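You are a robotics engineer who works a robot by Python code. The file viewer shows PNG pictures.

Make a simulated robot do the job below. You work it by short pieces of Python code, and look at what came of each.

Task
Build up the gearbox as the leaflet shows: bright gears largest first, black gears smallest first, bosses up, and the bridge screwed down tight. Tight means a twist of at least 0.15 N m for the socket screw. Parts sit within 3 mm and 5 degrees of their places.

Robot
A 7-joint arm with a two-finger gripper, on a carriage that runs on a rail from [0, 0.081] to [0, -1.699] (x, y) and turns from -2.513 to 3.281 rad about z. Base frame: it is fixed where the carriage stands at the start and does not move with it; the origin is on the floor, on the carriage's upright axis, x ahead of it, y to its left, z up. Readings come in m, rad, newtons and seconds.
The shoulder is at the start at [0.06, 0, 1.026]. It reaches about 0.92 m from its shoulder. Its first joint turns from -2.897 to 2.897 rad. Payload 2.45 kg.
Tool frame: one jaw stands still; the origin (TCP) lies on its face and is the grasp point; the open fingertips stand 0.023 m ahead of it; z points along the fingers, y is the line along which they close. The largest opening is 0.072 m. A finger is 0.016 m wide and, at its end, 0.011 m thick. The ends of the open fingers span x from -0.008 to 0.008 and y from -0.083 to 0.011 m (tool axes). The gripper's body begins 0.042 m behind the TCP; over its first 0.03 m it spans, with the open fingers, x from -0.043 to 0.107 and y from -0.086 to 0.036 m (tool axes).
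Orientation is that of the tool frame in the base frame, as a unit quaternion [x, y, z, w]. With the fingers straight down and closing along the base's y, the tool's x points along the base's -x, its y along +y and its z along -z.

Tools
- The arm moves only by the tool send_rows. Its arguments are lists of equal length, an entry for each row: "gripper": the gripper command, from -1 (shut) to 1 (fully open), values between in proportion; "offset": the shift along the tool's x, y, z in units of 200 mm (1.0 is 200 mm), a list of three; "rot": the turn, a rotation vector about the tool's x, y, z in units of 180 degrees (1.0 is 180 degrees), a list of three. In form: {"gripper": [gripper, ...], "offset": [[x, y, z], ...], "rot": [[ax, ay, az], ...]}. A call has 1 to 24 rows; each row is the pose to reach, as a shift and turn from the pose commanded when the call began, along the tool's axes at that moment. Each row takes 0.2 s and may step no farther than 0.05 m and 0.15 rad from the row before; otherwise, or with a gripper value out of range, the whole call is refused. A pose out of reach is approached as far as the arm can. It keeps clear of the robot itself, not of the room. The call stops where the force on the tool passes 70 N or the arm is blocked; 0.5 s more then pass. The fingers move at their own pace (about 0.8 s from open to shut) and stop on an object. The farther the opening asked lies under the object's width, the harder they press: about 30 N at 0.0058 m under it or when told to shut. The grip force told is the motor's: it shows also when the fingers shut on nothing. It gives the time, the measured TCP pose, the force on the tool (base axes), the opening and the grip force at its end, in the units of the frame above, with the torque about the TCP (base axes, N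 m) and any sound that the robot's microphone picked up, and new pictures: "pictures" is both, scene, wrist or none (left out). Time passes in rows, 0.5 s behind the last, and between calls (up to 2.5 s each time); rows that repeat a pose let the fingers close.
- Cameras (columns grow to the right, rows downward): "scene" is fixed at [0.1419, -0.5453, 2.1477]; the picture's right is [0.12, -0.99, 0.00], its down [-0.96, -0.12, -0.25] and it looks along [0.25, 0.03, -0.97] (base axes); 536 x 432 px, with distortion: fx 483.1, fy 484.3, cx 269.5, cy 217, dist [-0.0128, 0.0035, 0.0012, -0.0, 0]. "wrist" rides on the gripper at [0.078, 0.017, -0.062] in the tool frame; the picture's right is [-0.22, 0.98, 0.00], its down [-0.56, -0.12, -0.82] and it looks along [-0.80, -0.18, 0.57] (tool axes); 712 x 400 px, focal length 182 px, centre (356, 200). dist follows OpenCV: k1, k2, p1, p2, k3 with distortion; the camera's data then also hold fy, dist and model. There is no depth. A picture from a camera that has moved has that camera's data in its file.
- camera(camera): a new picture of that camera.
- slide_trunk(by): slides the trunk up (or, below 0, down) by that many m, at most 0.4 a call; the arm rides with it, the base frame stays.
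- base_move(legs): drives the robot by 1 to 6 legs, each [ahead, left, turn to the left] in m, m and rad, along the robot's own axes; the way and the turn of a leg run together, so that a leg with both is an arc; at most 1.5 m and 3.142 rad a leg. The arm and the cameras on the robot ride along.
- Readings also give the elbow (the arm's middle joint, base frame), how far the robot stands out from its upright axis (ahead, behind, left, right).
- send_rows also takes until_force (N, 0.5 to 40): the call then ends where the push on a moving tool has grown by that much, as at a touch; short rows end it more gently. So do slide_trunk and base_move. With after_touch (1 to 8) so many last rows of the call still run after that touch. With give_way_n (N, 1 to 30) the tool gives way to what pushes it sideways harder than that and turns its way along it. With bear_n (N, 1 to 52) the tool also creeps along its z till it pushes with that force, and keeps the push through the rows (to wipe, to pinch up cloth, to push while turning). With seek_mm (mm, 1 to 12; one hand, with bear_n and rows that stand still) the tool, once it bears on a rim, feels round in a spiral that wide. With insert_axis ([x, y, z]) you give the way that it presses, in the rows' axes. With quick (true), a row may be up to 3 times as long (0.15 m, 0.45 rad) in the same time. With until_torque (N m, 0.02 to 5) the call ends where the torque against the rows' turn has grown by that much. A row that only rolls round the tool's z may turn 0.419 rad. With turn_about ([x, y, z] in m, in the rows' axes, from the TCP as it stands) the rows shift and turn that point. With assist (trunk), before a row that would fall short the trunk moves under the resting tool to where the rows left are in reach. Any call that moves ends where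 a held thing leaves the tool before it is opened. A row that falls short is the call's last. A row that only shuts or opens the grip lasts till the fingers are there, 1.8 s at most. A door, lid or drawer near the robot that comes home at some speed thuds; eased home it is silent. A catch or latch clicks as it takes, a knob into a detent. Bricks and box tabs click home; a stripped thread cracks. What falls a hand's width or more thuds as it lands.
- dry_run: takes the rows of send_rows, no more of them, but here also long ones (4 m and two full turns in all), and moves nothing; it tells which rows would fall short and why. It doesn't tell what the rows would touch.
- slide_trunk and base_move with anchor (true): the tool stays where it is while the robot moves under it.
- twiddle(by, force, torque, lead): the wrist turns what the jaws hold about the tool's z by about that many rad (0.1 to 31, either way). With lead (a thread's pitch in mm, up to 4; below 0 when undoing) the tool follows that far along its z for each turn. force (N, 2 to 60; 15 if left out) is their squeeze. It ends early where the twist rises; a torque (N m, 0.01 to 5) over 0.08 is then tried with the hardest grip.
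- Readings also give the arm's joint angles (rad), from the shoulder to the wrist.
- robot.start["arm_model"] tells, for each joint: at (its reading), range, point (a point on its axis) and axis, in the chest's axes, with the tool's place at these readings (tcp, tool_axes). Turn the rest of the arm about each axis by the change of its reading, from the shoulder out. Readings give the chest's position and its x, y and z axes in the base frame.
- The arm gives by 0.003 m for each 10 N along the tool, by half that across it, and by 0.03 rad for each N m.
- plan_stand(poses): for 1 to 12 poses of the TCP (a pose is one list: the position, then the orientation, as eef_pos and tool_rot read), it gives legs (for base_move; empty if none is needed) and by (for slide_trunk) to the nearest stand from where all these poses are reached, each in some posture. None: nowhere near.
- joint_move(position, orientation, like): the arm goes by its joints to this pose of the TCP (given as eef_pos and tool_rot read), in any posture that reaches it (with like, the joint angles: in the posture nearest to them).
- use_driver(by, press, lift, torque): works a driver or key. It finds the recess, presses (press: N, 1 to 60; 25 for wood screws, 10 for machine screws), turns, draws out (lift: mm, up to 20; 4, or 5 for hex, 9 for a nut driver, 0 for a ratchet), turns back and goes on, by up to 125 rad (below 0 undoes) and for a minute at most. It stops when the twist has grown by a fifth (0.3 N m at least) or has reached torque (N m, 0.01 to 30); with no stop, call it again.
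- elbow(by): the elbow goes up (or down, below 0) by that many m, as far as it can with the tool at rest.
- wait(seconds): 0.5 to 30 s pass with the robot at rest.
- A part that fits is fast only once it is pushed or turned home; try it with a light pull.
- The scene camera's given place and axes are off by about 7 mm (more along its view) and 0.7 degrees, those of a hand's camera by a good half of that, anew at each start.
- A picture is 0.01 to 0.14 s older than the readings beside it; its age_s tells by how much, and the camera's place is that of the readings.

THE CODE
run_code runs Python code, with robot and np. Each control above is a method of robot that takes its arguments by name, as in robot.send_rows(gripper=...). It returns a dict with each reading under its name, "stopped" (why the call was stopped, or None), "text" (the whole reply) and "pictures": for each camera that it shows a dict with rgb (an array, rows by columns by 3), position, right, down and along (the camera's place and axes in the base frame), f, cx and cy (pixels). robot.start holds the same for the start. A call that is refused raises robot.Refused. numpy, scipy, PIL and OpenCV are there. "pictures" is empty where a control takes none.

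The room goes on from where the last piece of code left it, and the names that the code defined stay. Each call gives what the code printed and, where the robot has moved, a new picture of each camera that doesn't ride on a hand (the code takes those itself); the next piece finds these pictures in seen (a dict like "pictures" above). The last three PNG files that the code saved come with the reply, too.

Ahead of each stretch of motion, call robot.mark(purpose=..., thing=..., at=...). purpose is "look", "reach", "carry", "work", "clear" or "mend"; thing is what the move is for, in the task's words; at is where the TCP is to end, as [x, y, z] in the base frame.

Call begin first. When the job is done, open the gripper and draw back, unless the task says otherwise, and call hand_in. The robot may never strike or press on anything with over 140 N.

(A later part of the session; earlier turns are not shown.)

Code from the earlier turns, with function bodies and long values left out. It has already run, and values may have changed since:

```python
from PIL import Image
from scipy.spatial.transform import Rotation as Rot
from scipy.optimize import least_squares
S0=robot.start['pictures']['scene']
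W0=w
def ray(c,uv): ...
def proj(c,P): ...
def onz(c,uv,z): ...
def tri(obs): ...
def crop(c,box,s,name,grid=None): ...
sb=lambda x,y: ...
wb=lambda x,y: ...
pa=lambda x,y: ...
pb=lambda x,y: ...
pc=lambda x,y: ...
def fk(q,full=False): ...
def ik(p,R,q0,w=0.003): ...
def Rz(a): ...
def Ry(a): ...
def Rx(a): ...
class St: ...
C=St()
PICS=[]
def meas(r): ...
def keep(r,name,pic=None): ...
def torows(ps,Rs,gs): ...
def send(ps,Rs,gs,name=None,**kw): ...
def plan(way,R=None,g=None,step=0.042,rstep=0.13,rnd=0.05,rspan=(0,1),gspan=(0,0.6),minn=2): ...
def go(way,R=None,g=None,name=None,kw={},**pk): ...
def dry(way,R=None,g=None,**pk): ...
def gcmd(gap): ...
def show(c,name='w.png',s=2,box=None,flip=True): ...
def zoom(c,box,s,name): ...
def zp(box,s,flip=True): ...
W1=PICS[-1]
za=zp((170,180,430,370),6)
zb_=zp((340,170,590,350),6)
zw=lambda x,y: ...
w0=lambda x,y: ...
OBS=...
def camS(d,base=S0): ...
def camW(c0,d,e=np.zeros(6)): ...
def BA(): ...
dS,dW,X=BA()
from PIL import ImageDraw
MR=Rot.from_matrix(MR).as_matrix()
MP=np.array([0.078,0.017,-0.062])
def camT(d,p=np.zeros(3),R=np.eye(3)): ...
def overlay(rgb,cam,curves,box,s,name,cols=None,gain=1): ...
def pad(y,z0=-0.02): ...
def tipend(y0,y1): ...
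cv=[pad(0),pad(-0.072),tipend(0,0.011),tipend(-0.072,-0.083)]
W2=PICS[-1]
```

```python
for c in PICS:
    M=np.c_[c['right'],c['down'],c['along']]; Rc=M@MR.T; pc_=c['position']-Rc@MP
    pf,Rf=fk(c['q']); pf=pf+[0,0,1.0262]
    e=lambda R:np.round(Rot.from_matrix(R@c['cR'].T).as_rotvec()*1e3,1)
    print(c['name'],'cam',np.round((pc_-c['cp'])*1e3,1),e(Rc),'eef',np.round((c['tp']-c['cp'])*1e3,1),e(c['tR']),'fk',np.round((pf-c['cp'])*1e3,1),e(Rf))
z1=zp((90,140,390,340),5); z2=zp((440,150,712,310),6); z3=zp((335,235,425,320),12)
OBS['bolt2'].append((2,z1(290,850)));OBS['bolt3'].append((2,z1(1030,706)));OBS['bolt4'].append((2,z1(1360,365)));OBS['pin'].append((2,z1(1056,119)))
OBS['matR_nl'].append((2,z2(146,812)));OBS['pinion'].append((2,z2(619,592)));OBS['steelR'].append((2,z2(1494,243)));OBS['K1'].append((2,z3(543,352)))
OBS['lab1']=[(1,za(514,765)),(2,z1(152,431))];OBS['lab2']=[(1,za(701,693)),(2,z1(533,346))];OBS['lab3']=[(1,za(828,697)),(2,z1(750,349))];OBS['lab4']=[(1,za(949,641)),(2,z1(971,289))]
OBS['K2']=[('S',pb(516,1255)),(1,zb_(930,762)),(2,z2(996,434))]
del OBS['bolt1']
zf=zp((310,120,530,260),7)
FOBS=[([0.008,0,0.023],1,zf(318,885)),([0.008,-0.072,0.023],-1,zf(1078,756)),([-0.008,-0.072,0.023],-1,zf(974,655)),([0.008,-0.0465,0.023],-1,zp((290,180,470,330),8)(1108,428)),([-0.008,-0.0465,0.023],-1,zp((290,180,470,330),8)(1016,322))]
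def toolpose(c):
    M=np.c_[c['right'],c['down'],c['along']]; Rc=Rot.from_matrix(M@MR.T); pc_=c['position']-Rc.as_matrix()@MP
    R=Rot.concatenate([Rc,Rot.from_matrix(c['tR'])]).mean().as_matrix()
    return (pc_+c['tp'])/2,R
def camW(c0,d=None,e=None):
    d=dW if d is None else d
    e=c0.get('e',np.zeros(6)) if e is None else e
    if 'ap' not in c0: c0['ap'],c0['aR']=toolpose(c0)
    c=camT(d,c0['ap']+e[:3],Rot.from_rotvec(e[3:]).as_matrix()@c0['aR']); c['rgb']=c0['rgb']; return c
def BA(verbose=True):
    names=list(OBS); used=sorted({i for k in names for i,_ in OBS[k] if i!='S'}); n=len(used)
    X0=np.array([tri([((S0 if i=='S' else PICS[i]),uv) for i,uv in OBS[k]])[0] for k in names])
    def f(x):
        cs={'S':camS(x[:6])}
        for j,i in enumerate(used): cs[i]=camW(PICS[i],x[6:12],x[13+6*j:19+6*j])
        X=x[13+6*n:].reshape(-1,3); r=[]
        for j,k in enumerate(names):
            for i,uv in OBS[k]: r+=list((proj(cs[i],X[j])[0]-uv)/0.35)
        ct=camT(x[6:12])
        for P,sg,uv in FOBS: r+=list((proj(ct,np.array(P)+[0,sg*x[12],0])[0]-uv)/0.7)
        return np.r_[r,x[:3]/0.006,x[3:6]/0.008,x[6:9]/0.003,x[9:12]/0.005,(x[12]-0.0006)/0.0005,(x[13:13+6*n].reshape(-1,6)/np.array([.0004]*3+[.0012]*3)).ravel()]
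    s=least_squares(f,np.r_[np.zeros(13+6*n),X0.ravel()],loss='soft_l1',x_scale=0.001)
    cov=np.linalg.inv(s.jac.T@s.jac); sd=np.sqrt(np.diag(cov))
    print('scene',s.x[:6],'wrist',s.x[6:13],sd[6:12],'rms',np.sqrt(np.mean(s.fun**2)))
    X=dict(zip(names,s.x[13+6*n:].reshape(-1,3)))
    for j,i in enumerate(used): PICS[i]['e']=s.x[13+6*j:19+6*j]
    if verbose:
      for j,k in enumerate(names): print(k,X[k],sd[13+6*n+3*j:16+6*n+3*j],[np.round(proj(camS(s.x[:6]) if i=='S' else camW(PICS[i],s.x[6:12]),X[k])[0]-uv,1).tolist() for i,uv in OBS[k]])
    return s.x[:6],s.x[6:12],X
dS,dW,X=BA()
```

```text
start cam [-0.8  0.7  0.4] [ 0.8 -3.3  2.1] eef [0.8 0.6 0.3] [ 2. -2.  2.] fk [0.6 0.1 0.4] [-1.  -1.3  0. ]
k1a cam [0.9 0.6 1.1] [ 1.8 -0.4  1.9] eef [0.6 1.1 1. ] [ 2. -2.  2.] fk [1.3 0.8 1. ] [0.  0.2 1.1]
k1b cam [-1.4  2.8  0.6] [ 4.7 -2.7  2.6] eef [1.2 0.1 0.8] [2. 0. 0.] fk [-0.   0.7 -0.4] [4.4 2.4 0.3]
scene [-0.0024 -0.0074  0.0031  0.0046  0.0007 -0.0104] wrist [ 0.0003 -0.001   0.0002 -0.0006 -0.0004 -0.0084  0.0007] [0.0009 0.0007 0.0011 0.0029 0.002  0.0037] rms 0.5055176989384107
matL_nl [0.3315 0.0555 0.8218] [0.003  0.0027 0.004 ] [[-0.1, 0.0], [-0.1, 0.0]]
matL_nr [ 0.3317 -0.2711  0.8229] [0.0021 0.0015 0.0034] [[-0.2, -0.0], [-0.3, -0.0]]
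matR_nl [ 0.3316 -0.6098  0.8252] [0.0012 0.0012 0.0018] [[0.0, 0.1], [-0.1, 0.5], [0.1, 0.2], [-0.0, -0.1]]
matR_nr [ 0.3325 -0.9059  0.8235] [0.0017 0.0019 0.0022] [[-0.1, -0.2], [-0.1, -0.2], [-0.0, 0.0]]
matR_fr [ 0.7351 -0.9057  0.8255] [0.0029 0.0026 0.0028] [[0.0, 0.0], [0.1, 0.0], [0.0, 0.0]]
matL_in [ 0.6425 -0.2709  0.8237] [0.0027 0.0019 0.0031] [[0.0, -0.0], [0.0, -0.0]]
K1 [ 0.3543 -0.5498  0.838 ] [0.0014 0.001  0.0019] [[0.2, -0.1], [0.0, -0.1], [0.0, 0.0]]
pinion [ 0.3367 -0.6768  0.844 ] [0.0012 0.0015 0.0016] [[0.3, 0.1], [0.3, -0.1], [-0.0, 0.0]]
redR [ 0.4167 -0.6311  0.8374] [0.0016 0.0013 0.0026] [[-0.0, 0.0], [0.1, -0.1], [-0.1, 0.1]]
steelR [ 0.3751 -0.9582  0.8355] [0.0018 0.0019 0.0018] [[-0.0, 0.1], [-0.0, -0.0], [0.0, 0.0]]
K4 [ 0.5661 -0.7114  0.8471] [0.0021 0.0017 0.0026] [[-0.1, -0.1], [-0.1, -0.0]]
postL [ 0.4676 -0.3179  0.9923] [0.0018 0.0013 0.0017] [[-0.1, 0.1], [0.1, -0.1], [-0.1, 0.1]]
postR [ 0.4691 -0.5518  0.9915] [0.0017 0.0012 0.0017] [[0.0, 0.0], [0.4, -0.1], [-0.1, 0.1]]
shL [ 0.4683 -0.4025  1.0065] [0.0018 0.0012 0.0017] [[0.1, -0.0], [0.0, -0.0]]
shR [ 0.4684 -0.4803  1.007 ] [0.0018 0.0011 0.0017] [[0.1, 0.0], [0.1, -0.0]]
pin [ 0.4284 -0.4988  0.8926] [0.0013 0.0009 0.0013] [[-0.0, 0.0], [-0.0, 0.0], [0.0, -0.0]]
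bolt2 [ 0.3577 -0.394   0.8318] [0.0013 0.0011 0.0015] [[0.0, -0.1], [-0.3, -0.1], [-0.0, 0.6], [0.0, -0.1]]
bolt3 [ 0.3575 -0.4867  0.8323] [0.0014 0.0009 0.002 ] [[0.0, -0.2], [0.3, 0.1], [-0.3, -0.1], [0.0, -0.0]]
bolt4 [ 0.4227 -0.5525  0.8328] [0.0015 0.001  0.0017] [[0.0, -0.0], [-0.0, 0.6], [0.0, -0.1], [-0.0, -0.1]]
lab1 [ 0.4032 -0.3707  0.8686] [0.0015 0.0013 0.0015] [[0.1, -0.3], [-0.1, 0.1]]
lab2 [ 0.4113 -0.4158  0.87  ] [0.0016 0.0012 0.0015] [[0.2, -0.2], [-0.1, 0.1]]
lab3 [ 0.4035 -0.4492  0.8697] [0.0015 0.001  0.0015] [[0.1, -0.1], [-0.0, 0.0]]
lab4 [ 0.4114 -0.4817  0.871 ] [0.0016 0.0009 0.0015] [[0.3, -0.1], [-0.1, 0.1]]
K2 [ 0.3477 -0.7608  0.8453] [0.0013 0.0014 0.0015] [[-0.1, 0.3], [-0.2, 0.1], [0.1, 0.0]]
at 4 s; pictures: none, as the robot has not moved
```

```python
from scipy.ndimage import map_coordinates,gaussian_filter
def toolpose(c):
    M=np.c_[c['right'],c['down'],c['along']]; Rc=Rot.from_matrix(M@MR.T); pc_=c['position']-Rc.as_matrix()@MP
    R=Rot.concatenate([Rc,Rot.from_matrix(c['tR']),Rot.from_matrix(c['cR'])]).mean(weights=[.35,.45,.2]).as_matrix()
    return .2*pc_+.5*c['tp']+.3*c['cp'],R
for c in PICS: c['ap'],c['aR']=toolpose(c)
dS,dW,X=BA(False)
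def circ(c,r,a0=0,a1=360,n=72):
    a=np.radians(np.linspace(a0,a1,n)); return np.array(c)+r*np.c_[np.cos(a),np.sin(a),0*a]
def cfit(cam,uvs,z):
    P=onz(cam,uvs,z)[:,:2]; A=np.c_[2*P,np.ones(len(P))]; s=np.linalg.lstsq(A,(P**2).sum(1),rcond=None)[0]
    r=np.sqrt(s[2]+s[0]**2+s[1]**2); return np.array([s[0],s[1],z]),r,np.std(np.linalg.norm(P-s[:2],axis=1))
cw=camW(W2)
print({k:X[k] for k in ['K1','K2','pinion','matR_nl','shR','shL','pin']})
top=[z3(*p) for p in [(530,142),(400,172),(300,270),(268,380),(345,510),(470,590),(600,603),(740,545),(812,420),(790,290),(680,190)]]
for z in (0.836,0.838,0.84,0.842): print(cfit(cw,top,z))
c0,r0,_=cfit(cw,top,0.839)
tb=[z3(*p) for p in [(192,548),(228,690),(338,812),(497,880),(665,866),(797,780),(865,652)]]
for z in (0.818,0.82,0.822,0.824):
    print('teeth bottom',cfit(cw,tb,z)); P=onz(cw,tb,z); cc=cfit(cw,tb,z)[0]; print(np.diff(np.unwrap(np.arctan2(P[:,1]-cc[1],P[:,0]-cc[0])))*180/np.pi)
overlay(W2['rgb'],cw,[circ(c0,r0),circ(c0-[0,0,.006],r0,90,270),circ(c0-[0,0,.006],.0235),circ(c0-[0,0,.018],.0235,90,270),circ(c0,.0105)],(335,235,425,320),12,'c.png',gain=2.2)
```

```text
scene [-0.0026 -0.0066  0.0029  0.0035  0.0003 -0.0106] wrist [ 0.0004 -0.0009  0.0004  0.0003 -0.0015 -0.0084  0.0007] [0.0009 0.0007 0.0011 0.0027 0.002  0.0036] rms 0.49347356103539425
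{'K1': array([ 0.3545, -0.5506,  0.8379]), 'K2': array([ 0.3479, -0.7615,  0.8455]), 'pinion': array([ 0.3369, -0.6775,  0.844 ]), 'matR_nl': array([ 0.3318, -0.6105,  0.8251]), 'shR': array([ 0.4686, -0.4809,  1.0067]), 'shL': array([ 0.4685, -0.403 ,  1.0061]), 'pin': array([ 0.4287, -0.4995,  0.8924])}
(array([ 0.3557, -0.5511,  0.836 ]), np.float64(0.01700859286289719), np.float64(0.0003204111591548797))
(array([ 0.3544, -0.5505,  0.838 ]), np.float64(0.016727674858402288), np.float64(0.0003151191715006037))
(array([ 0.3531, -0.5499,  0.84  ]), np.float64(0.016446756853909783), np.float64(0.0003098271838463043))
(array([ 0.3517, -0.5493,  0.842 ]), np.float64(0.016165838849423242), np.float64(0.00030453519619205824))
teeth bottom (array([ 0.3546, -0.5508,  0.818 ]), np.float64(0.022850195125594643), np.float64(0.00014931126982454783))
[25.3554 25.5782 25.6547 25.877  26.2461 25.6456]
teeth bottom (array([ 0.3534, -0.5503,  0.82  ]), np.float64(0.022521635014513028), np.float64(0.00014716434166361448))
[25.3554 25.5782 25.6547 25.877  26.2461 25.6456]
teeth bottom (array([ 0.3523, -0.5498,  0.822 ]), np.float64(0.022193074903446578), np.float64(0.00014501741350273636))
[25.3554 25.5782 25.6547 25.877  26.2461 25.6456]
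teeth bottom (array([ 0.3512, -0.5492,  0.824 ]), np.float64(0.02186451479238455), np.float64(0.0001428704853418127))
[25.3554 25.5782 25.6547 25.877  26.2461 25.6456]
at 4 s; pictures: c.png
```

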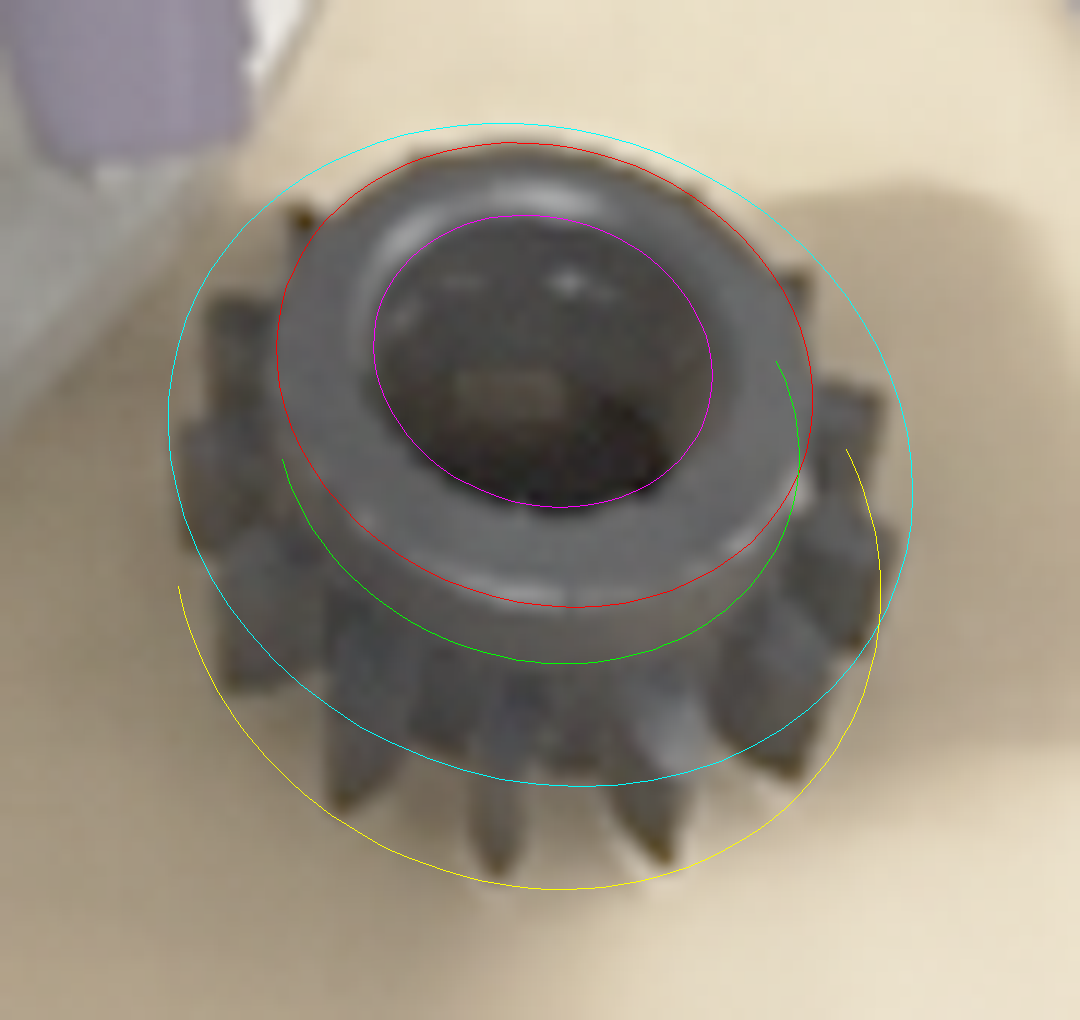

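```python
C.p=C.p+[0.0005,0.0006,0.0006]
for c in PICS: c['cp']=c['cp']+[0.0005,0.0006,0.0006]; c['ap'],c['aR']=toolpose(c)
del OBS['K1']
dS,dW,X=BA(False)
print(cfit(camW(W2),top,0.841))
robot.mark(purpose='reach',thing='smallest black gear',at=[0.353,-0.5316,0.8588])
r=go([[0.3530,-0.5316,0.8588]],step=0.015,name='k1c')
zoom(PICS[-1],(310,190,450,310),9,'a.png')
```

```text
scene [-0.0025 -0.0066  0.0029  0.0037  0.0003 -0.0107] wrist [ 0.0004 -0.0009  0.0004  0.0003 -0.0016 -0.0085  0.0007] [0.0009 0.0007 0.0011 0.0027 0.002  0.0036] rms 0.49875259525632665
(array([ 0.3527, -0.5495,  0.841 ]), np.float64(0.01633266304985933), np.float64(0.0003075159397900514))
k1c stop None pos [ 0.3514 -0.5325  0.8586] err mm [-1.6 -0.9 -0.2] rot err deg [0.11 0.   0.  ] F [0.0, 0.8, 0.0] T [0.0, -0.03, 0.0] gap 0.0465 grip 0.1 q [0.981, 0.935, -0.152, 1.41, -0.082, 0.948, -1.44] {}
at 5 s; pictures: scene, a.png
```

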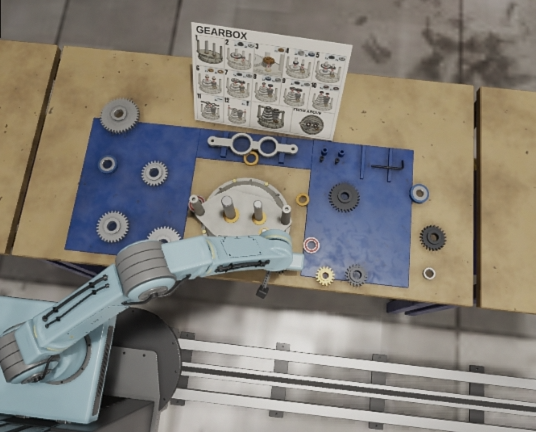

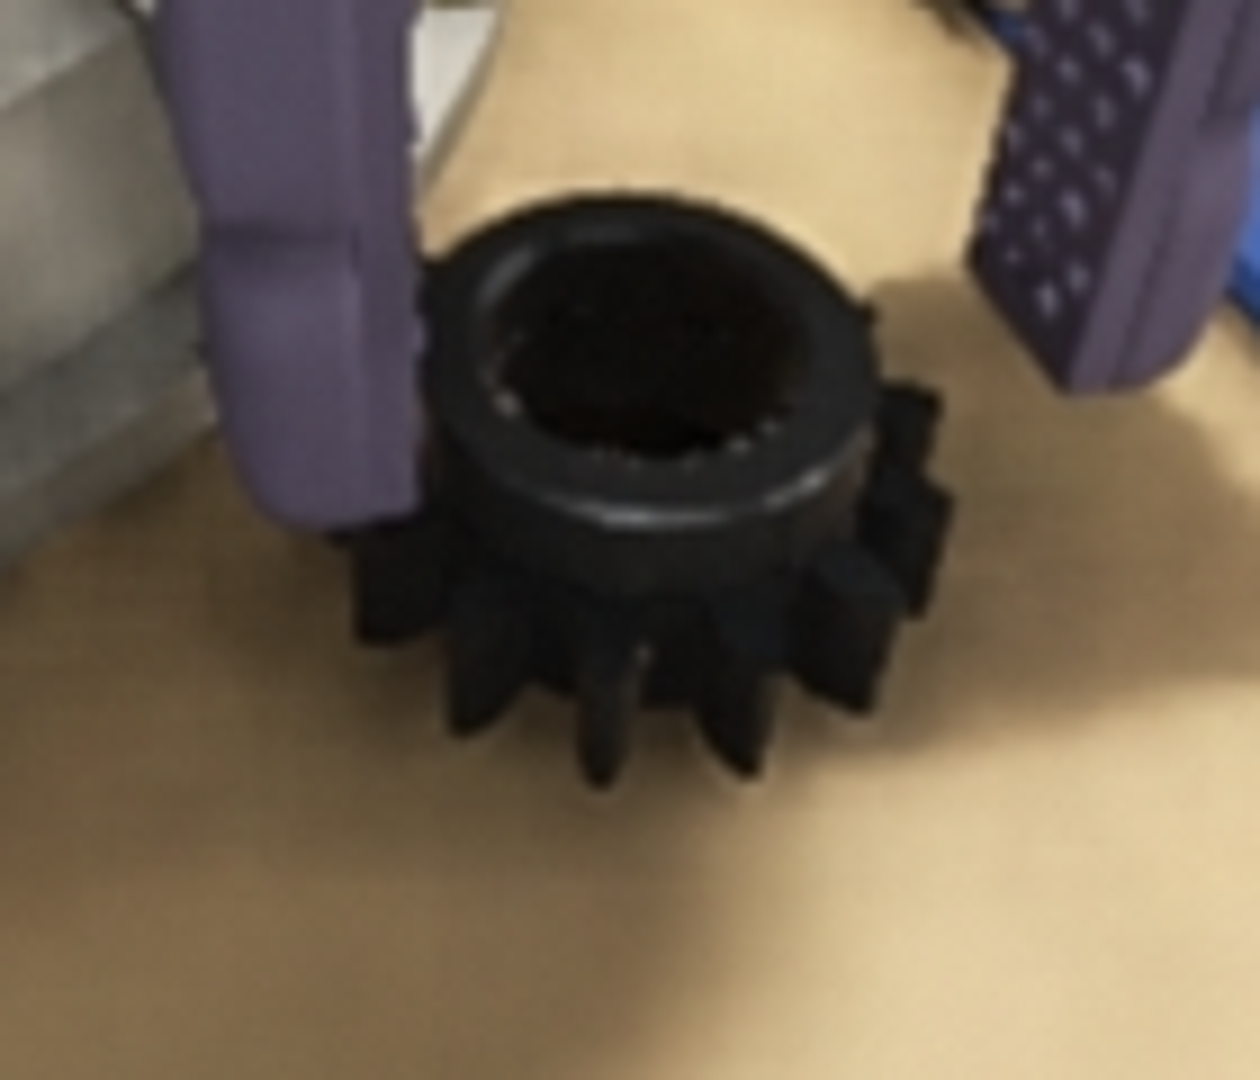

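```python
W3=PICS[-1]; z4=zp((310,190,450,310),9)
top3=[z4(*p) for p in [(625,192),(520,210),(450,258),(740,215),(820,270),(875,360),(820,478),(740,512),(650,520),(560,505),(470,455)]]
tb3=[z4(*p) for p in [(362,640),(457,735),(600,786),(754,774),(870,710),(924,612)]]
ct=camT(dW)
for z in (0.016,0.017,0.018,0.019,0.02,0.021): print('tool',cfit(ct,top3,z))
for z in (0.036,0.038,0.040): print('tool teeth',cfit(ct,tb3,z))
for z in (0.837,0.839,0.841,0.843): print(cfit(camW(W3),top3,z),cfit(camW(W2),top,z))
for a,b in zip(tb3,tb[1:]): print(tri([(camW(W3),a),(camW(W2),b)]))
```

```text
tool (array([ 0.0027, -0.0164,  0.016 ]), np.float64(0.015599984162566463), np.float64(0.00020793107374653615))
tool (array([ 0.0018, -0.0168,  0.017 ]), np.float64(0.015800911457897245), np.float64(0.00021060921930282146))
tool (array([ 0.0008, -0.0172,  0.018 ]), np.float64(0.01600183875322788), np.float64(0.0002132873648591093))
tool (array([-0.0002, -0.0176,  0.019 ]), np.float64(0.01620276604855867), np.float64(0.000215965510415398))
tool (array([-0.0012, -0.0181,  0.02  ]), np.float64(0.016403693343889525), np.float64(0.00021864365597168252))
tool (array([-0.0021, -0.0185,  0.021 ]), np.float64(0.01660462063922017), np.float64(0.00022132180152797067))
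tool teeth (array([ 0.0011, -0.0171,  0.036 ]), np.float64(0.022390545657916587), np.float64(9.735963080679917e-05))
tool teeth (array([-0.0005, -0.0178,  0.038 ]), np.float64(0.02284918060805403), np.float64(9.935388901304036e-05))
tool teeth (array([-0.0021, -0.0185,  0.04  ]), np.float64(0.023307815558191537), np.float64(0.00010134814721927885))
(array([ 0.3546, -0.5506,  0.837 ]), np.float64(0.016701043920575424), np.float64(0.00021501519224786573)) (array([ 0.3553, -0.5507,  0.837 ]), np.float64(0.016894535409818362), np.float64(0.0003180950294516127))
(array([ 0.3527, -0.5497,  0.839 ]), np.float64(0.0162997674944138), np.float64(0.00020984901650894806)) (array([ 0.354 , -0.5501,  0.839 ]), np.float64(0.016613599229841892), np.float64(0.000312805484620826))
(array([ 0.3507, -0.5489,  0.841 ]), np.float64(0.015898491068243946), np.float64(0.00020468284077005124)) (array([ 0.3527, -0.5495,  0.841 ]), np.float64(0.01633266304985933), np.float64(0.0003075159397900514))
(array([ 0.3488, -0.5481,  0.843 ]), np.float64(0.015497214642074169), np.float64(0.00019951666503110723)) (array([ 0.3514, -0.5489,  0.843 ]), np.float64(0.016051726869872086), np.float64(0.00030222639495926105))
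(array([ 0.3501, -0.5288,  0.8144]), [array([-0.2 ,  0.03]), array([ 0.18, -0.03])])
(array([ 0.3418, -0.5343,  0.8127]), [array([-0.2 ,  0.01]), array([ 0.17, -0.01])])
(array([ 0.3357, -0.5431,  0.8128]), [array([0.03, 0.  ]), array([-0.03, -0.  ])])
(array([ 0.3336, -0.5535,  0.814 ]), [array([0.41, 0.08]), array([-0.35, -0.09])])
(array([ 0.3367, -0.5637,  0.814 ]), [array([0.5 , 0.14]), array([-0.43, -0.14])])
(array([ 0.3433, -0.5713,  0.8146]), [array([0.34, 0.09]), array([-0.29, -0.1 ])])
at 5 s; pictures: none, as the robot has not moved
```

```python
p=C.p+[0,-0.0003,-0.001]
r=send([p,p,p],[C.R]*3,[gcmd(0.036),gcmd(0.026),gcmd(0.026)],name='k1d')
zoom(PICS[-1],(310,190,450,310),9,'a.png')
print(r['text'])
```

```text
k1d stop None pos [ 0.3514 -0.5327  0.8582] err mm [-1.6 -0.8  0.4] rot err deg [0.11 0.   0.  ] F [-1.1, -0.7, -0.1] T [-0.02, 0.0, 0.0] gap 0.0332 grip 29.6 q [0.981, 0.935, -0.152, 1.41, -0.082, 0.946, -1.44] {}
time_s: 6.3
eef_pos: [0.3514, -0.5327, 0.8582]
tool_rot: [0.0, 1.0, 0.001, 0.0]
contact_force: [-1.1, -0.7, -0.1]
mean force: [-0.12, -0.97, 0.57]
torque: [-0.02, 0.0, 0.0]
finger_gap: 0.0332
grip_force: 29.6
joint angles: [0.981, 0.935, -0.152, 1.41, -0.082, 0.946, -1.44]
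elbow: [0.2488, -0.2945, 1.2368]
joints allow a turn about the tool's z of: [5.934, -2.094]
trunk travel left (down, up): [-0.509, 0.081]
robot x, y, heading: [0.0017, -0.0013, -0.001]
stands out: [0.41, 0.228, 0.291, 1.909]
chest position: [0.0006, -0.0005, 1.0263]
chest axes: [[1.0, 0.0, 0.0], [0.0, 1.0, 0.0], [0.0, 0.0, 1.0]]
at 6 s; pictures: scene, a.png
```

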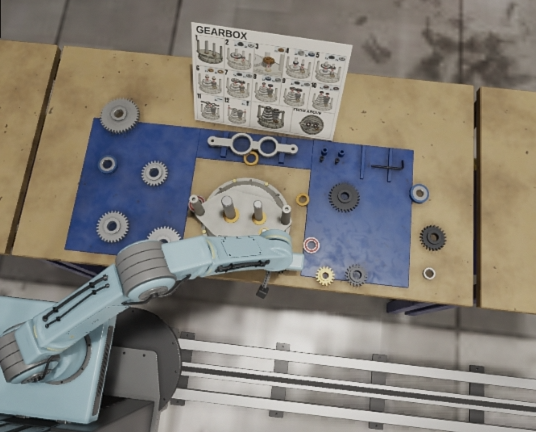

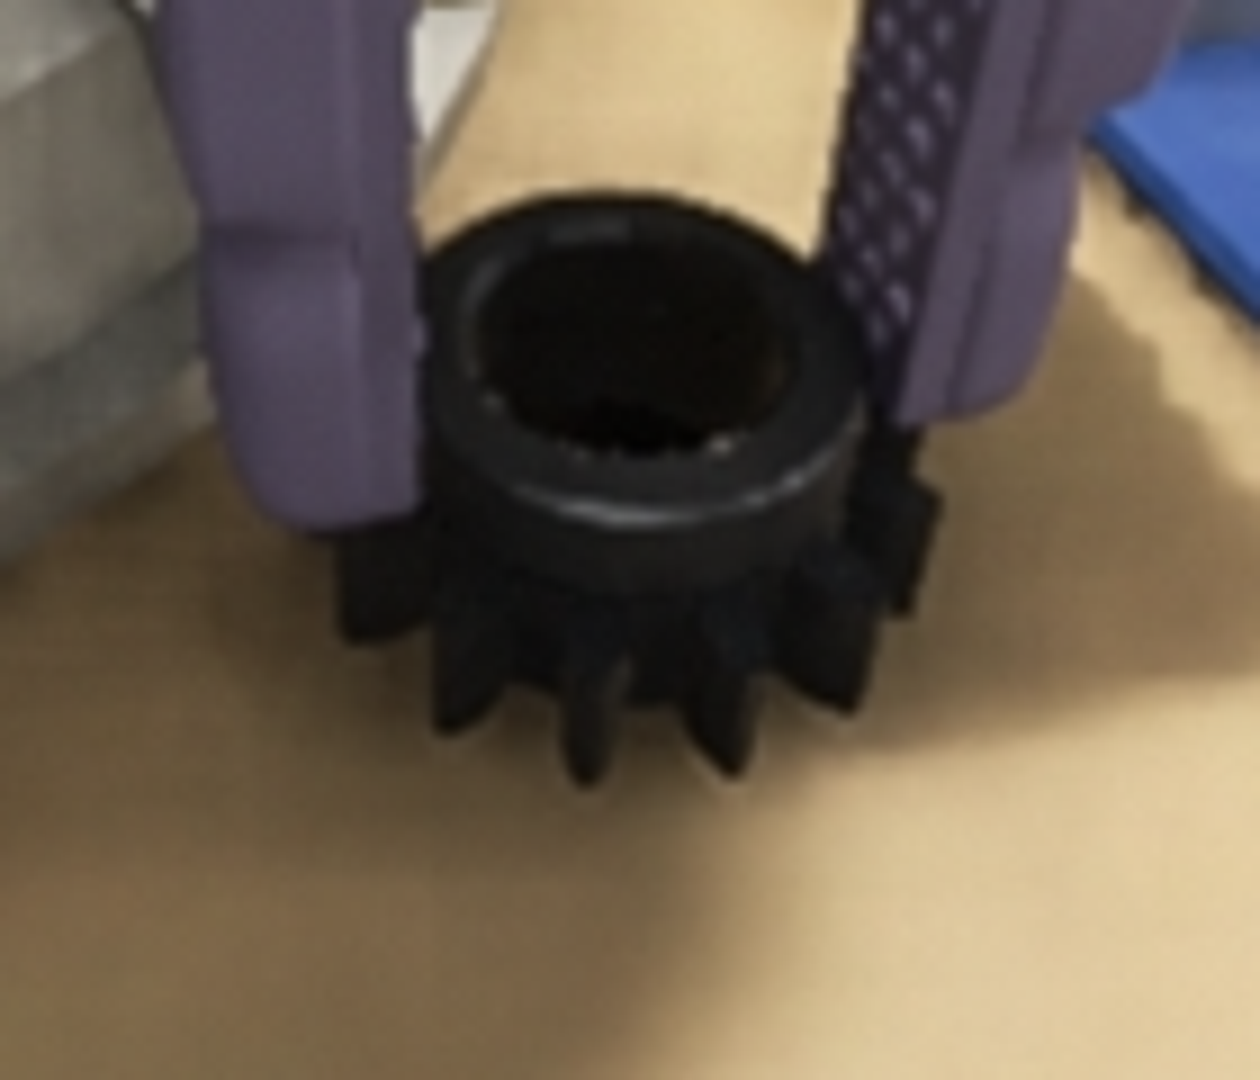

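```python
robot.mark(purpose='carry',thing='smallest black gear',at=[0.4686,-0.4643,0.972])
r=go([[0.353,-0.532,1.04],[0.455,-0.508,1.075]],rnd=0.08,name='k1e')
W5=PICS[-1]; show(W5)
overlay(W5['rgb'],camW(W5),[circ(X['shR'],.008),circ(X['shL'],.0105),circ(X['postL'],.011),circ(X['postR'],.011)],(130,180,450,400),5,'a.png')
```

```text
k1e stop None pos [ 0.4535 -0.5091  1.0758] err mm [-1.5 -1.1  0.8] rot err deg [ 0.   -0.11  0.  ] F [-0.5, 0.9, -1.5] T [0.0, -0.02, 0.0] gap 0.0332 grip 29.3 q [0.833, 0.806, -0.183, 0.956, -0.368, 1.665, -1.487] {}
at 8 s; pictures: scene, w.png, a.png
```

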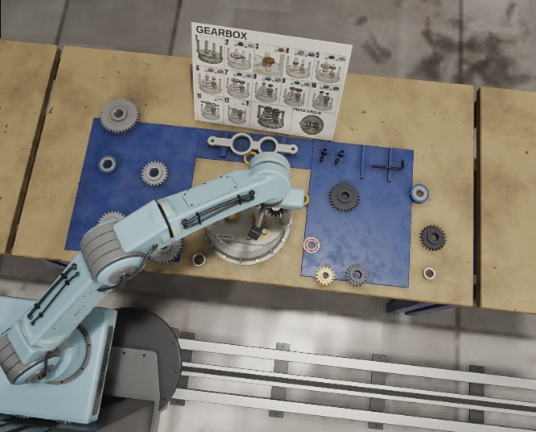

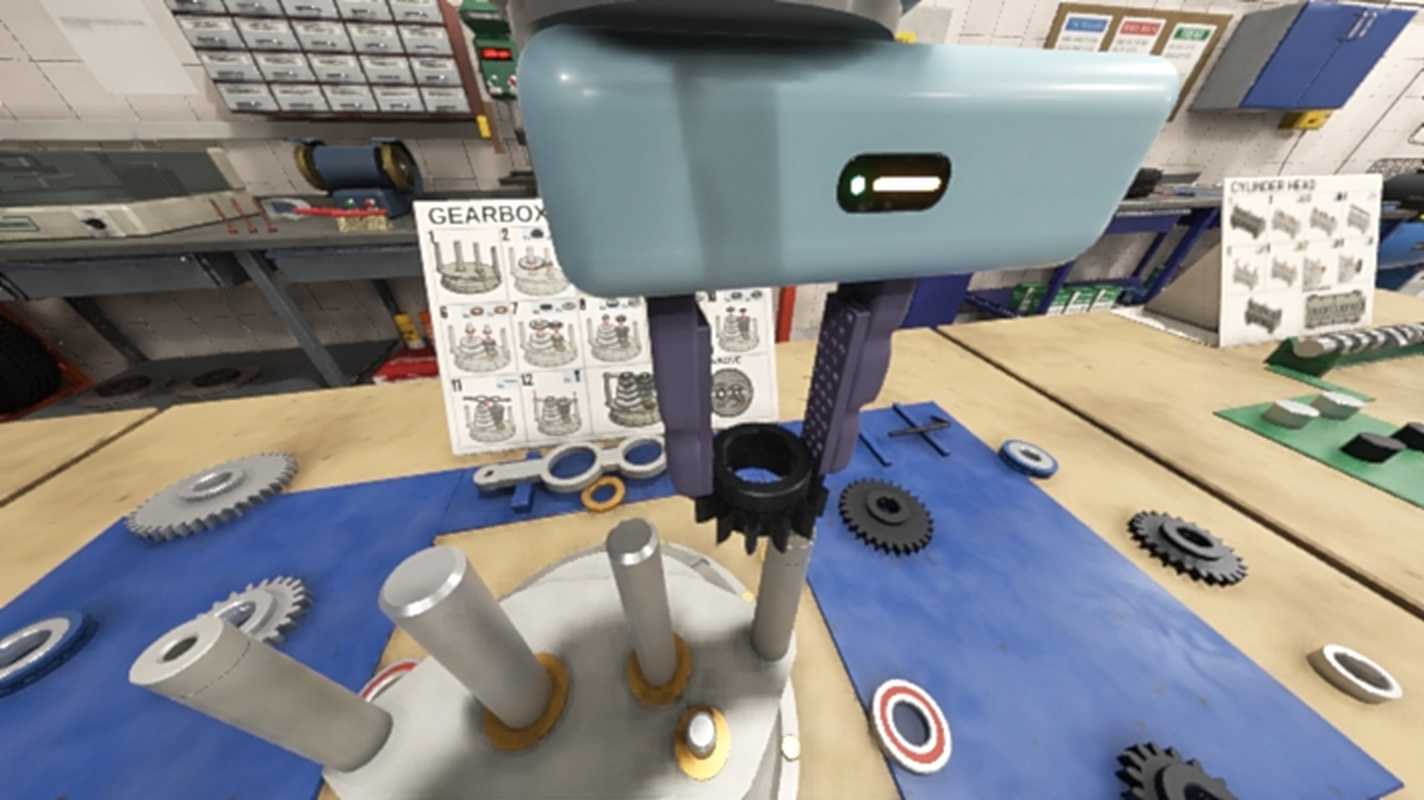

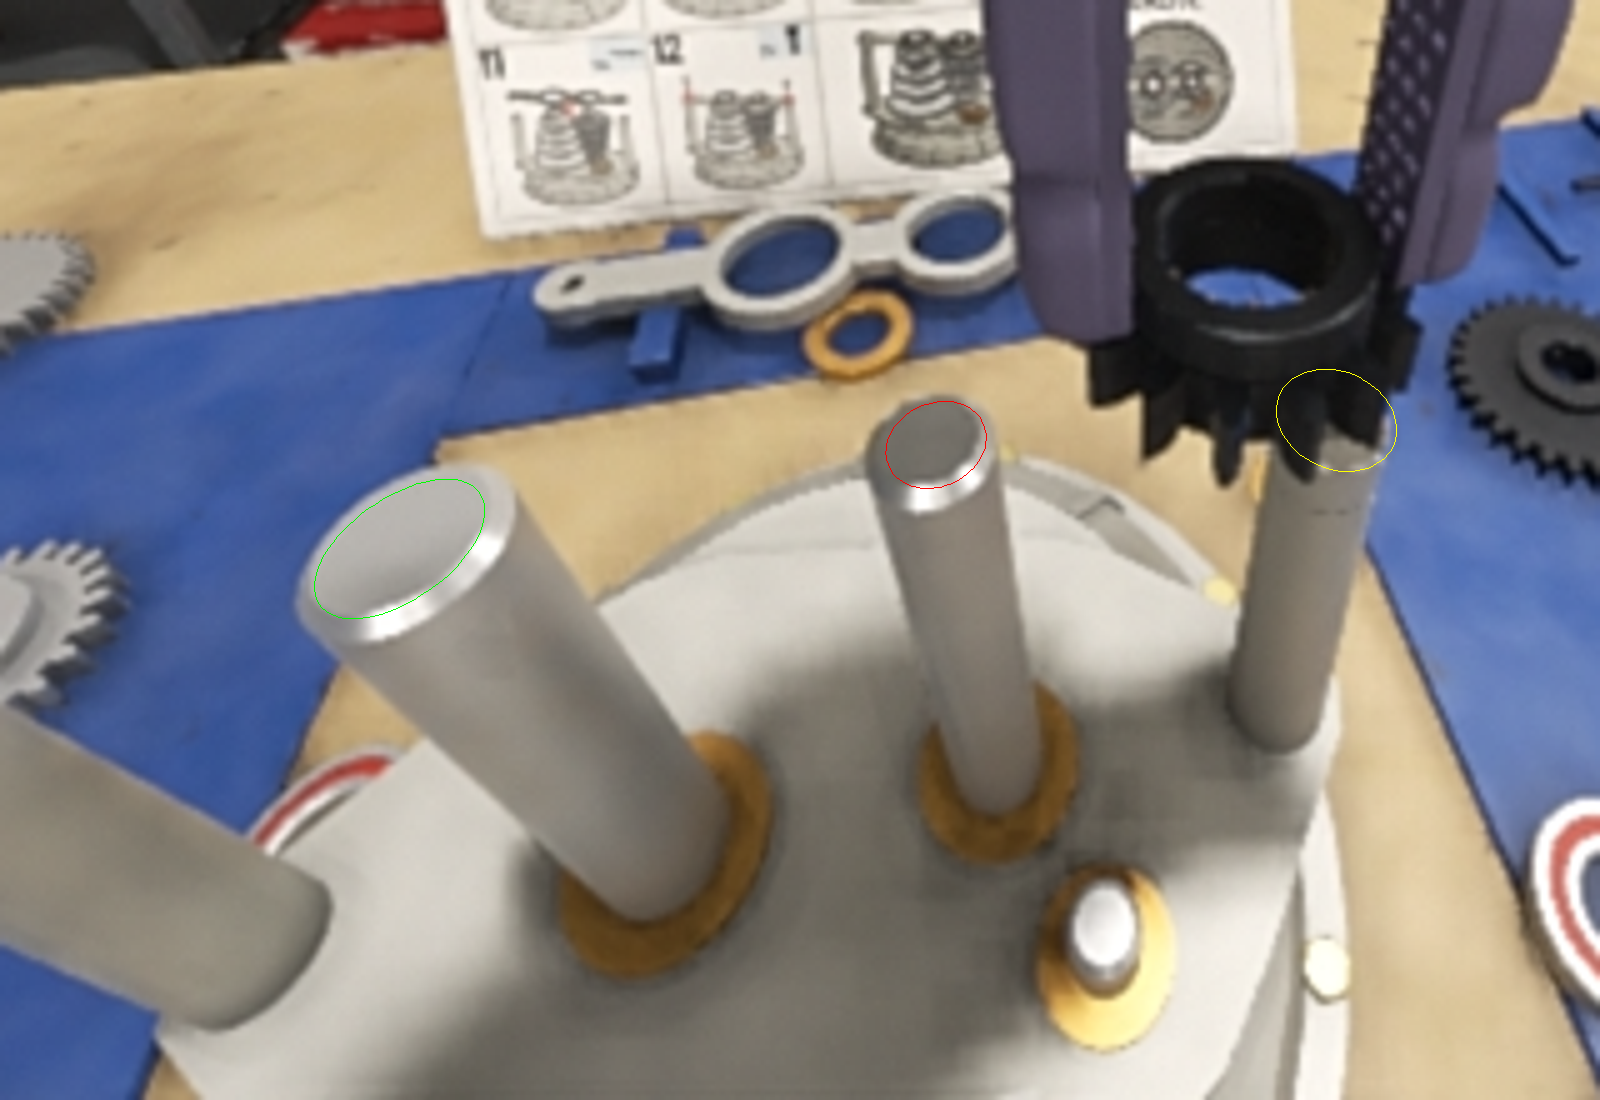

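```python
z5=zp((130,180,450,400),5); i5=len(PICS)-1
OBS['shR'].append((i5,z5(932,441)));OBS['shL'].append((i5,z5(400,545)));OBS['pin'].append((i5,z5(1104,921)));OBS['bolt4'].append((i5,z5(1326,968)));OBS['matL_in'].append((i5,z5(437,437)))
OBS['postL'].append((i5,zw(180,650)));OBS['redR'].append((i5,zw(911,724)));OBS['K4'].append((i5,z5(1566,357)));OBS['matR_nr'].append((i5,zw(1401,785)));OBS['matR_fr'].append((i5,zw(932,402)));OBS['steelR'].append((i5,zw(1361,671)))
OBS['brL']=[('S',sb(650,243)),(i5,z5(572,285))]
OBS['brassL']=[('S',sb(804,313)),(i5,z5(858,331))]
OBS['B1']=[('S',pc(310,186)),(1,zw(312,422)),(i5,zw(211,483))]
OBS['blueR']=[('S',pb(1080,522)),(i5,zw(1029,456))]
dS,dW,X=BA()
ct=camT(dW)
top5=[z5(*p) for p in [(1255,158),(1200,165),(1150,195),(1320,175),(1360,205),(1383,260),(1360,315),(1310,333),(1260,336),(1210,326),(1165,300)]]
for z in (0.018,0.019,0.02,0.021): print('tool',cfit(ct,top5,z))
gT=np.array([-0.0005,-0.0167,0.0195])
overlay(W5['rgb'],ct,[circ(gT,.0167),circ(gT+[0,0,.0065],.0167),circ(gT+[0,0,.019],.0228),circ(gT+[0,0,.019],.0105),circ(gT,.0115)],(335,200,430,290),12,'a.png',gain=2)
```

```text
scene [-0.0014 -0.0048  0.0043  0.0024  0.0011 -0.0109] wrist [ 0.0003 -0.001   0.0002  0.0002  0.0002 -0.0097  0.0007] [0.0009 0.0006 0.0011 0.0023 0.0019 0.0026] rms 0.6604130930270143
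matL_nl [0.3325 0.0566 0.8188] [0.0024 0.0026 0.0038] [[-0.2, 0.1], [-0.2, 0.0]]
matL_nr [ 0.3327 -0.271   0.8206] [0.0019 0.0015 0.0033] [[-0.2, -0.0], [-0.2, -0.0]]
matR_nl [ 0.3319 -0.6104  0.8248] [0.0011 0.0012 0.0019] [[0.0, 0.2], [-0.2, 0.6], [0.1, 0.2], [-0.0, -0.1]]
matR_nr [ 0.3327 -0.9059  0.824 ] [0.0014 0.0017 0.0019] [[-0.4, -0.2], [-0.1, -0.2], [-0.2, -0.2], [-0.0, 0.2]]
matR_fr [ 0.737  -0.9071  0.8238] [0.0024 0.0022 0.0026] [[-0.0, 0.0], [0.0, -0.0], [0.0, -0.2], [-0.0, 0.2]]
matL_in [ 0.6444 -0.2708  0.8217] [0.0024 0.0017 0.0028] [[-0.0, -0.1], [-0.3, 0.1], [0.2, -0.2]]
pinion [ 0.3372 -0.6775  0.8435] [0.0011 0.0015 0.0017] [[0.4, 0.2], [0.3, -0.1], [-0.0, 0.1]]
redR [ 0.4173 -0.6315  0.8366] [0.0012 0.0011 0.002 ] [[-0.1, 0.1], [0.2, -0.1], [0.0, -0.0], [-0.1, 0.1]]
steelR [ 0.3761 -0.9595  0.8352] [0.0015 0.0018 0.0019] [[0.0, -0.1], [0.0, -0.0], [0.1, -0.0], [-0.1, 0.0]]
K4 [ 0.5686 -0.7123  0.8459] [0.0019 0.0016 0.0025] [[-0.0, -0.5], [0.1, 0.2], [-0.1, -0.4]]
postL [ 0.4693 -0.3176  0.9896] [0.0013 0.0012 0.0015] [[0.0, 0.1], [0.1, -0.3], [-1.2, -0.3], [0.2, 0.2]]
postR [ 0.4702 -0.552   0.9907] [0.0016 0.0009 0.0017] [[0.0, 0.0], [0.4, -0.0], [-0.1, 0.0]]
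shL [ 0.4686 -0.4021  1.0062] [0.0014 0.001  0.0016] [[-0.1, 0.2], [0.3, 0.1], [-0.1, -0.0]]
shR [ 0.4698 -0.48    1.006 ] [0.0015 0.0008 0.0017] [[0.0, -0.1], [0.3, 0.1], [-0.1, -0.1]]
pin [ 0.4307 -0.4992  0.891 ] [0.0012 0.0008 0.0014] [[0.1, -0.4], [0.0, 0.6], [-0.1, -0.0], [0.2, -0.3]]
bolt2 [ 0.3582 -0.3941  0.8305] [0.0012 0.001  0.0017] [[-0.0, -0.0], [-0.2, -0.1], [-0.0, 0.7], [0.0, -0.1]]
bolt3 [ 0.3581 -0.4872  0.831 ] [0.0014 0.0009 0.0021] [[0.1, -0.1], [0.3, 0.1], [-0.3, 0.0], [0.1, -0.1]]
bolt4 [ 0.4239 -0.5533  0.8313] [0.0012 0.0009 0.0016] [[0.1, -0.1], [-0.0, 0.6], [-0.0, 0.1], [0.0, -0.1], [0.0, -0.1]]
lab1 [ 0.4037 -0.3708  0.8674] [0.0014 0.0012 0.0017] [[0.1, -0.2], [-0.0, 0.1]]
lab2 [ 0.4119 -0.416   0.8689] [0.0015 0.0011 0.0017] [[0.2, -0.2], [-0.1, 0.1]]
lab3 [ 0.4041 -0.4495  0.8687] [0.0015 0.0009 0.0017] [[-0.0, 0.0], [0.0, -0.0]]
lab4 [ 0.412  -0.4822  0.87  ] [0.0016 0.0008 0.0017] [[0.2, -0.1], [-0.1, 0.0]]
K2 [ 0.3484 -0.7616  0.845 ] [0.0012 0.0014 0.0016] [[-0.1, 0.3], [-0.2, 0.1], [0.1, 0.0]]
brL [ 0.691 -0.317  0.849] [0.0026 0.0017 0.0031] [[0.2, -0.1], [0.1, -0.1]]
brassL [ 0.6564 -0.4337  0.8307] [0.0027 0.0014 0.0036] [[0.2, -0.0], [0.1, -0.0]]
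B1 [ 0.7503 -0.0247  0.8417] [0.0028 0.0027 0.003 ] [[0.0, 0.2], [0.7, -0.4], [-0.2, 0.8]]
blueR [ 0.6024 -0.9262  0.8358] [0.0019 0.0022 0.0024] [[0.0, 0.1], [0.1, 0.1]]
tool (array([ 0.0008, -0.0174,  0.018 ]), np.float64(0.01568466352076396), np.float64(0.00021749623731854597))
tool (array([-0.0002, -0.0178,  0.019 ]), np.float64(0.015881269771689837), np.float64(0.0002202225386990706))
tool (array([-0.0011, -0.0182,  0.02  ]), np.float64(0.016077876022615706), np.float64(0.00022294884007959564))
tool (array([-0.0021, -0.0187,  0.021 ]), np.float64(0.016274482273541602), np.float64(0.00022567514146011193))
at 8 s; pictures: a.png
```

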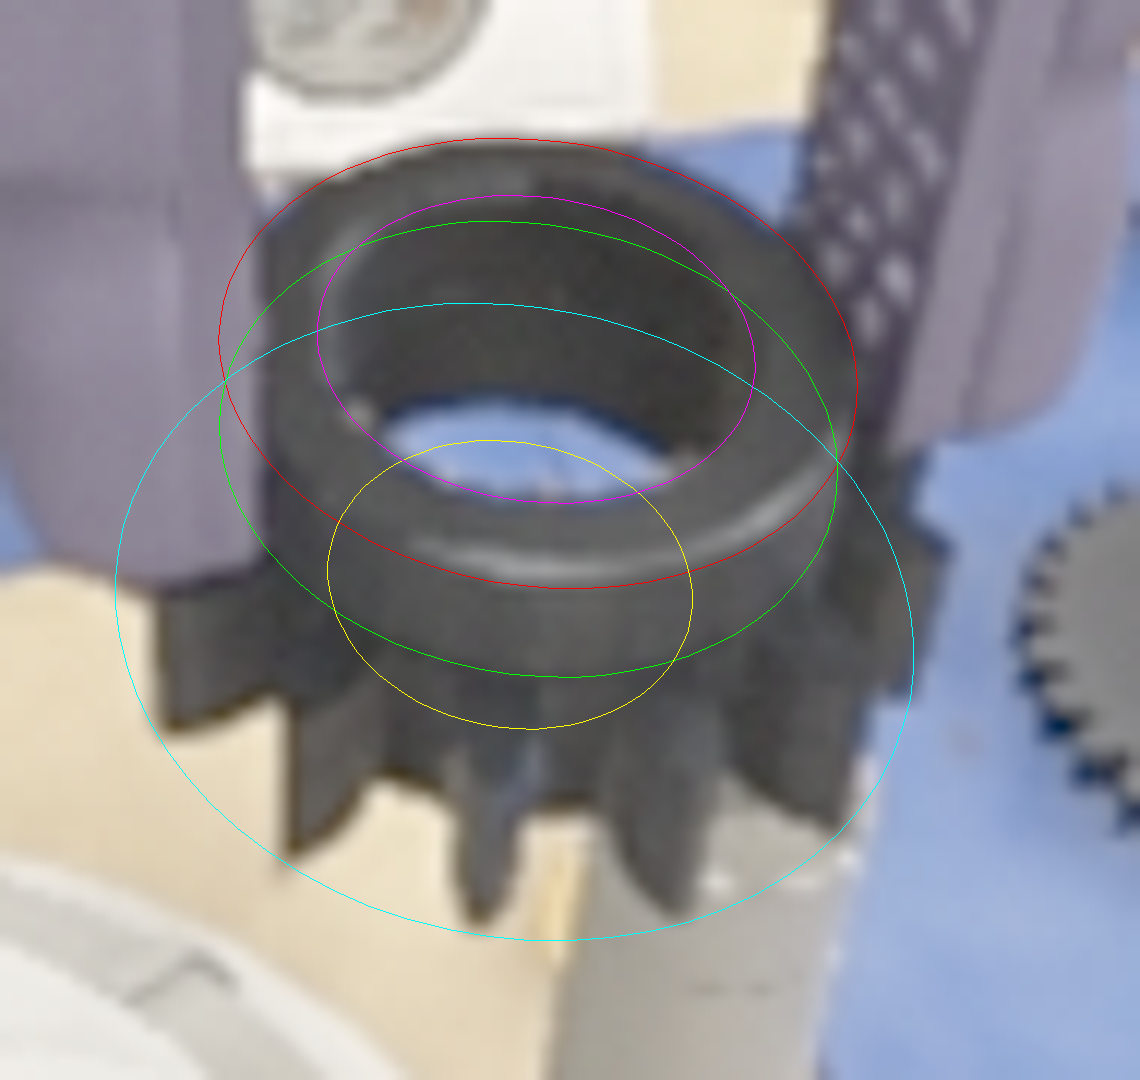

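```python
r=go([[0.4692,-0.4628,1.066],[0.4692,-0.4628,1.049]],step=0.02,rnd=0.02,name='k1f')
W6=PICS[-1]
def cyl(top,r,zb,cam):
    top=np.array(top,float); d=top[:2]-cam['position'][:2]; D=np.linalg.norm(d); a=np.arctan2(d[1],d[0]); out=[]
    for s in (1,-1):
        b=a+s*(np.pi/2+np.arcsin(min(r/D,1))); q=top[:2]+r*np.array([np.cos(b),np.sin(b)])
        out.append(np.array([[q[0],q[1],z] for z in np.linspace(top[2],zb,20)]))
    return out
def hous(cam):
    return [circ(X['shR'],.008),circ(X['shL'],.0105),circ(X['postL'],.011),circ(X['postR'],.011),circ(X['pin'],.005)]+cyl(X['shR']-[0,0,.002],.01,.872,cam)+cyl(X['shL']-[0,0,.002],.0125,.872,cam)+cyl(X['postR'],.011,.87,cam)
cw=camW(W6)
overlay(W6['rgb'],cw,hous(cw),(150,180,500,400),4,'a.png')
```

```text
k1f stop None pos [ 0.4701 -0.4638  1.048 ] err mm [ 0.9 -1.  -1. ] rot err deg [ 0.   -0.11  0.  ] F [1.0, 0.1, -1.1] T [0.03, 0.01, 0.01] gap 0.0332 grip 29.8 q [0.757, 0.74, -0.175, 1.176, -0.297, 1.466, -1.353] {}
at 10 s; pictures: scene, a.png
```

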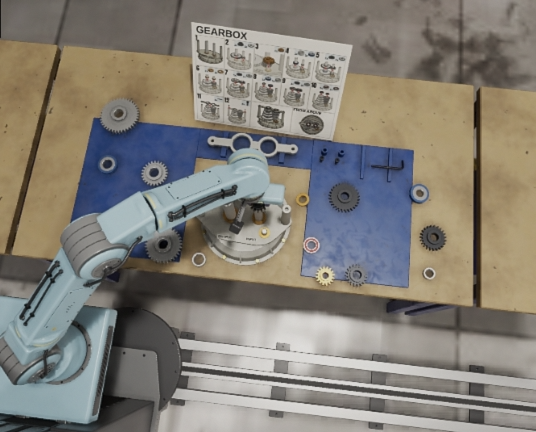

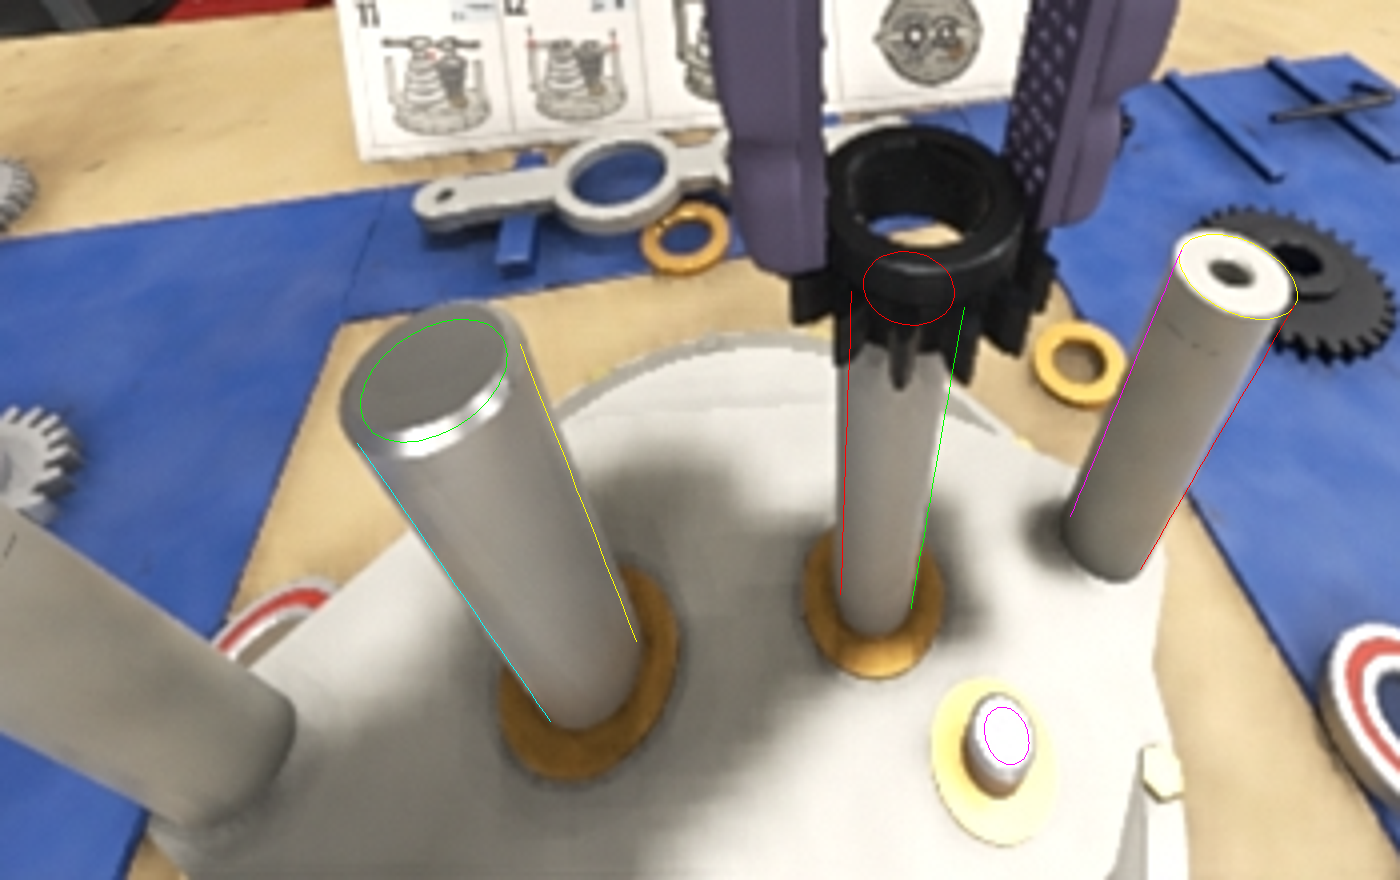

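```python
z6=zp((150,180,500,400),4); i6=len(PICS)-1
for k,p in dict(shL=(431,372),postR=(1231,272),pin=(1001,727),brL=(444,194),bolt4=(1163,770),brassL=(686,235),matL_in=(339,323),matR_fr=(1349,55)).items(): OBS[k].append((i6,z6(*p)))
OBS['brassR']=[('S',pa(1226,345)),(i6,z6(1079,360))]
dS,dW,X=BA(False)
def tpose(c):
    e=c.get('e',np.zeros(6)); camW(c); return c['ap']+e[:3],Rot.from_rotvec(e[3:]).as_matrix()@c['aR']
p,R=tpose(W6); print(p,W6['e'],'shaft in tool',R.T@(X['shR']-p),{k:X[k] for k in ['shR','shL','postL','postR','pin']})
for z in (0.018,0.019,0.02): print('tool',cfit(camT(dW),top5,z))
```

```text
scene [-0.0009 -0.0041  0.006   0.002   0.0014 -0.011 ] wrist [ 0.0004 -0.0011  0.0002 -0.0002  0.0001 -0.01    0.0007] [0.0009 0.0006 0.0011 0.0022 0.0017 0.0024] rms 0.678078810755391
[ 0.4689 -0.4636  1.0483] [-0.0005 -0.0003 -0.0001  0.0006  0.0014  0.0003] shaft in tool [-0.0016 -0.0163  0.0425] {'shR': array([ 0.4705, -0.4798,  1.0057]), 'shL': array([ 0.4696, -0.4012,  1.0055]), 'postL': array([ 0.4698, -0.3171,  0.9896]), 'postR': array([ 0.4708, -0.5519,  0.9901]), 'pin': array([ 0.4316, -0.4989,  0.8905])}
tool (array([ 0.0008, -0.0174,  0.018 ]), np.float64(0.01568526015097986), np.float64(0.00021794542731865145))
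tool (array([-0.0002, -0.0178,  0.019 ]), np.float64(0.015881849402859326), np.float64(0.00022067701915039))
tool (array([-0.0011, -0.0182,  0.02  ]), np.float64(0.016078438654738583), np.float64(0.00022340861098213126))
at 10 s; pictures: none, as the robot has not moved
```

```python
def slide(dz_list,dxy=(0,0),name=None,uf=8,g=None,**kw):
    ps=[C.p+[dxy[0],dxy[1],-d] for d in dz_list]
    return send(ps,[C.R]*len(ps),[C.g if g is None else g]*len(ps),name,until_force=uf,**kw)
r=slide([0.002,0.005,0.008,0.011,0.016,0.025,0.04,0.055,0.068,0.075,0.079],dxy=(0.0007,0.0008),name='k1g')
show(PICS[-1])
```

```text
k1g stop None pos [ 0.4697 -0.4623  0.9704] err mm [-0.2 -0.3  0.4] rot err deg [ 0.11 -0.11 -0.11] F [-0.3, 3.2, -1.3] T [0.09, 0.01, 0.0] gap 0.0332 grip 29.6 q [0.761, 0.808, -0.157, 1.293, -0.211, 1.241, -1.278] {}
at 14 s; pictures: scene, w.png
```

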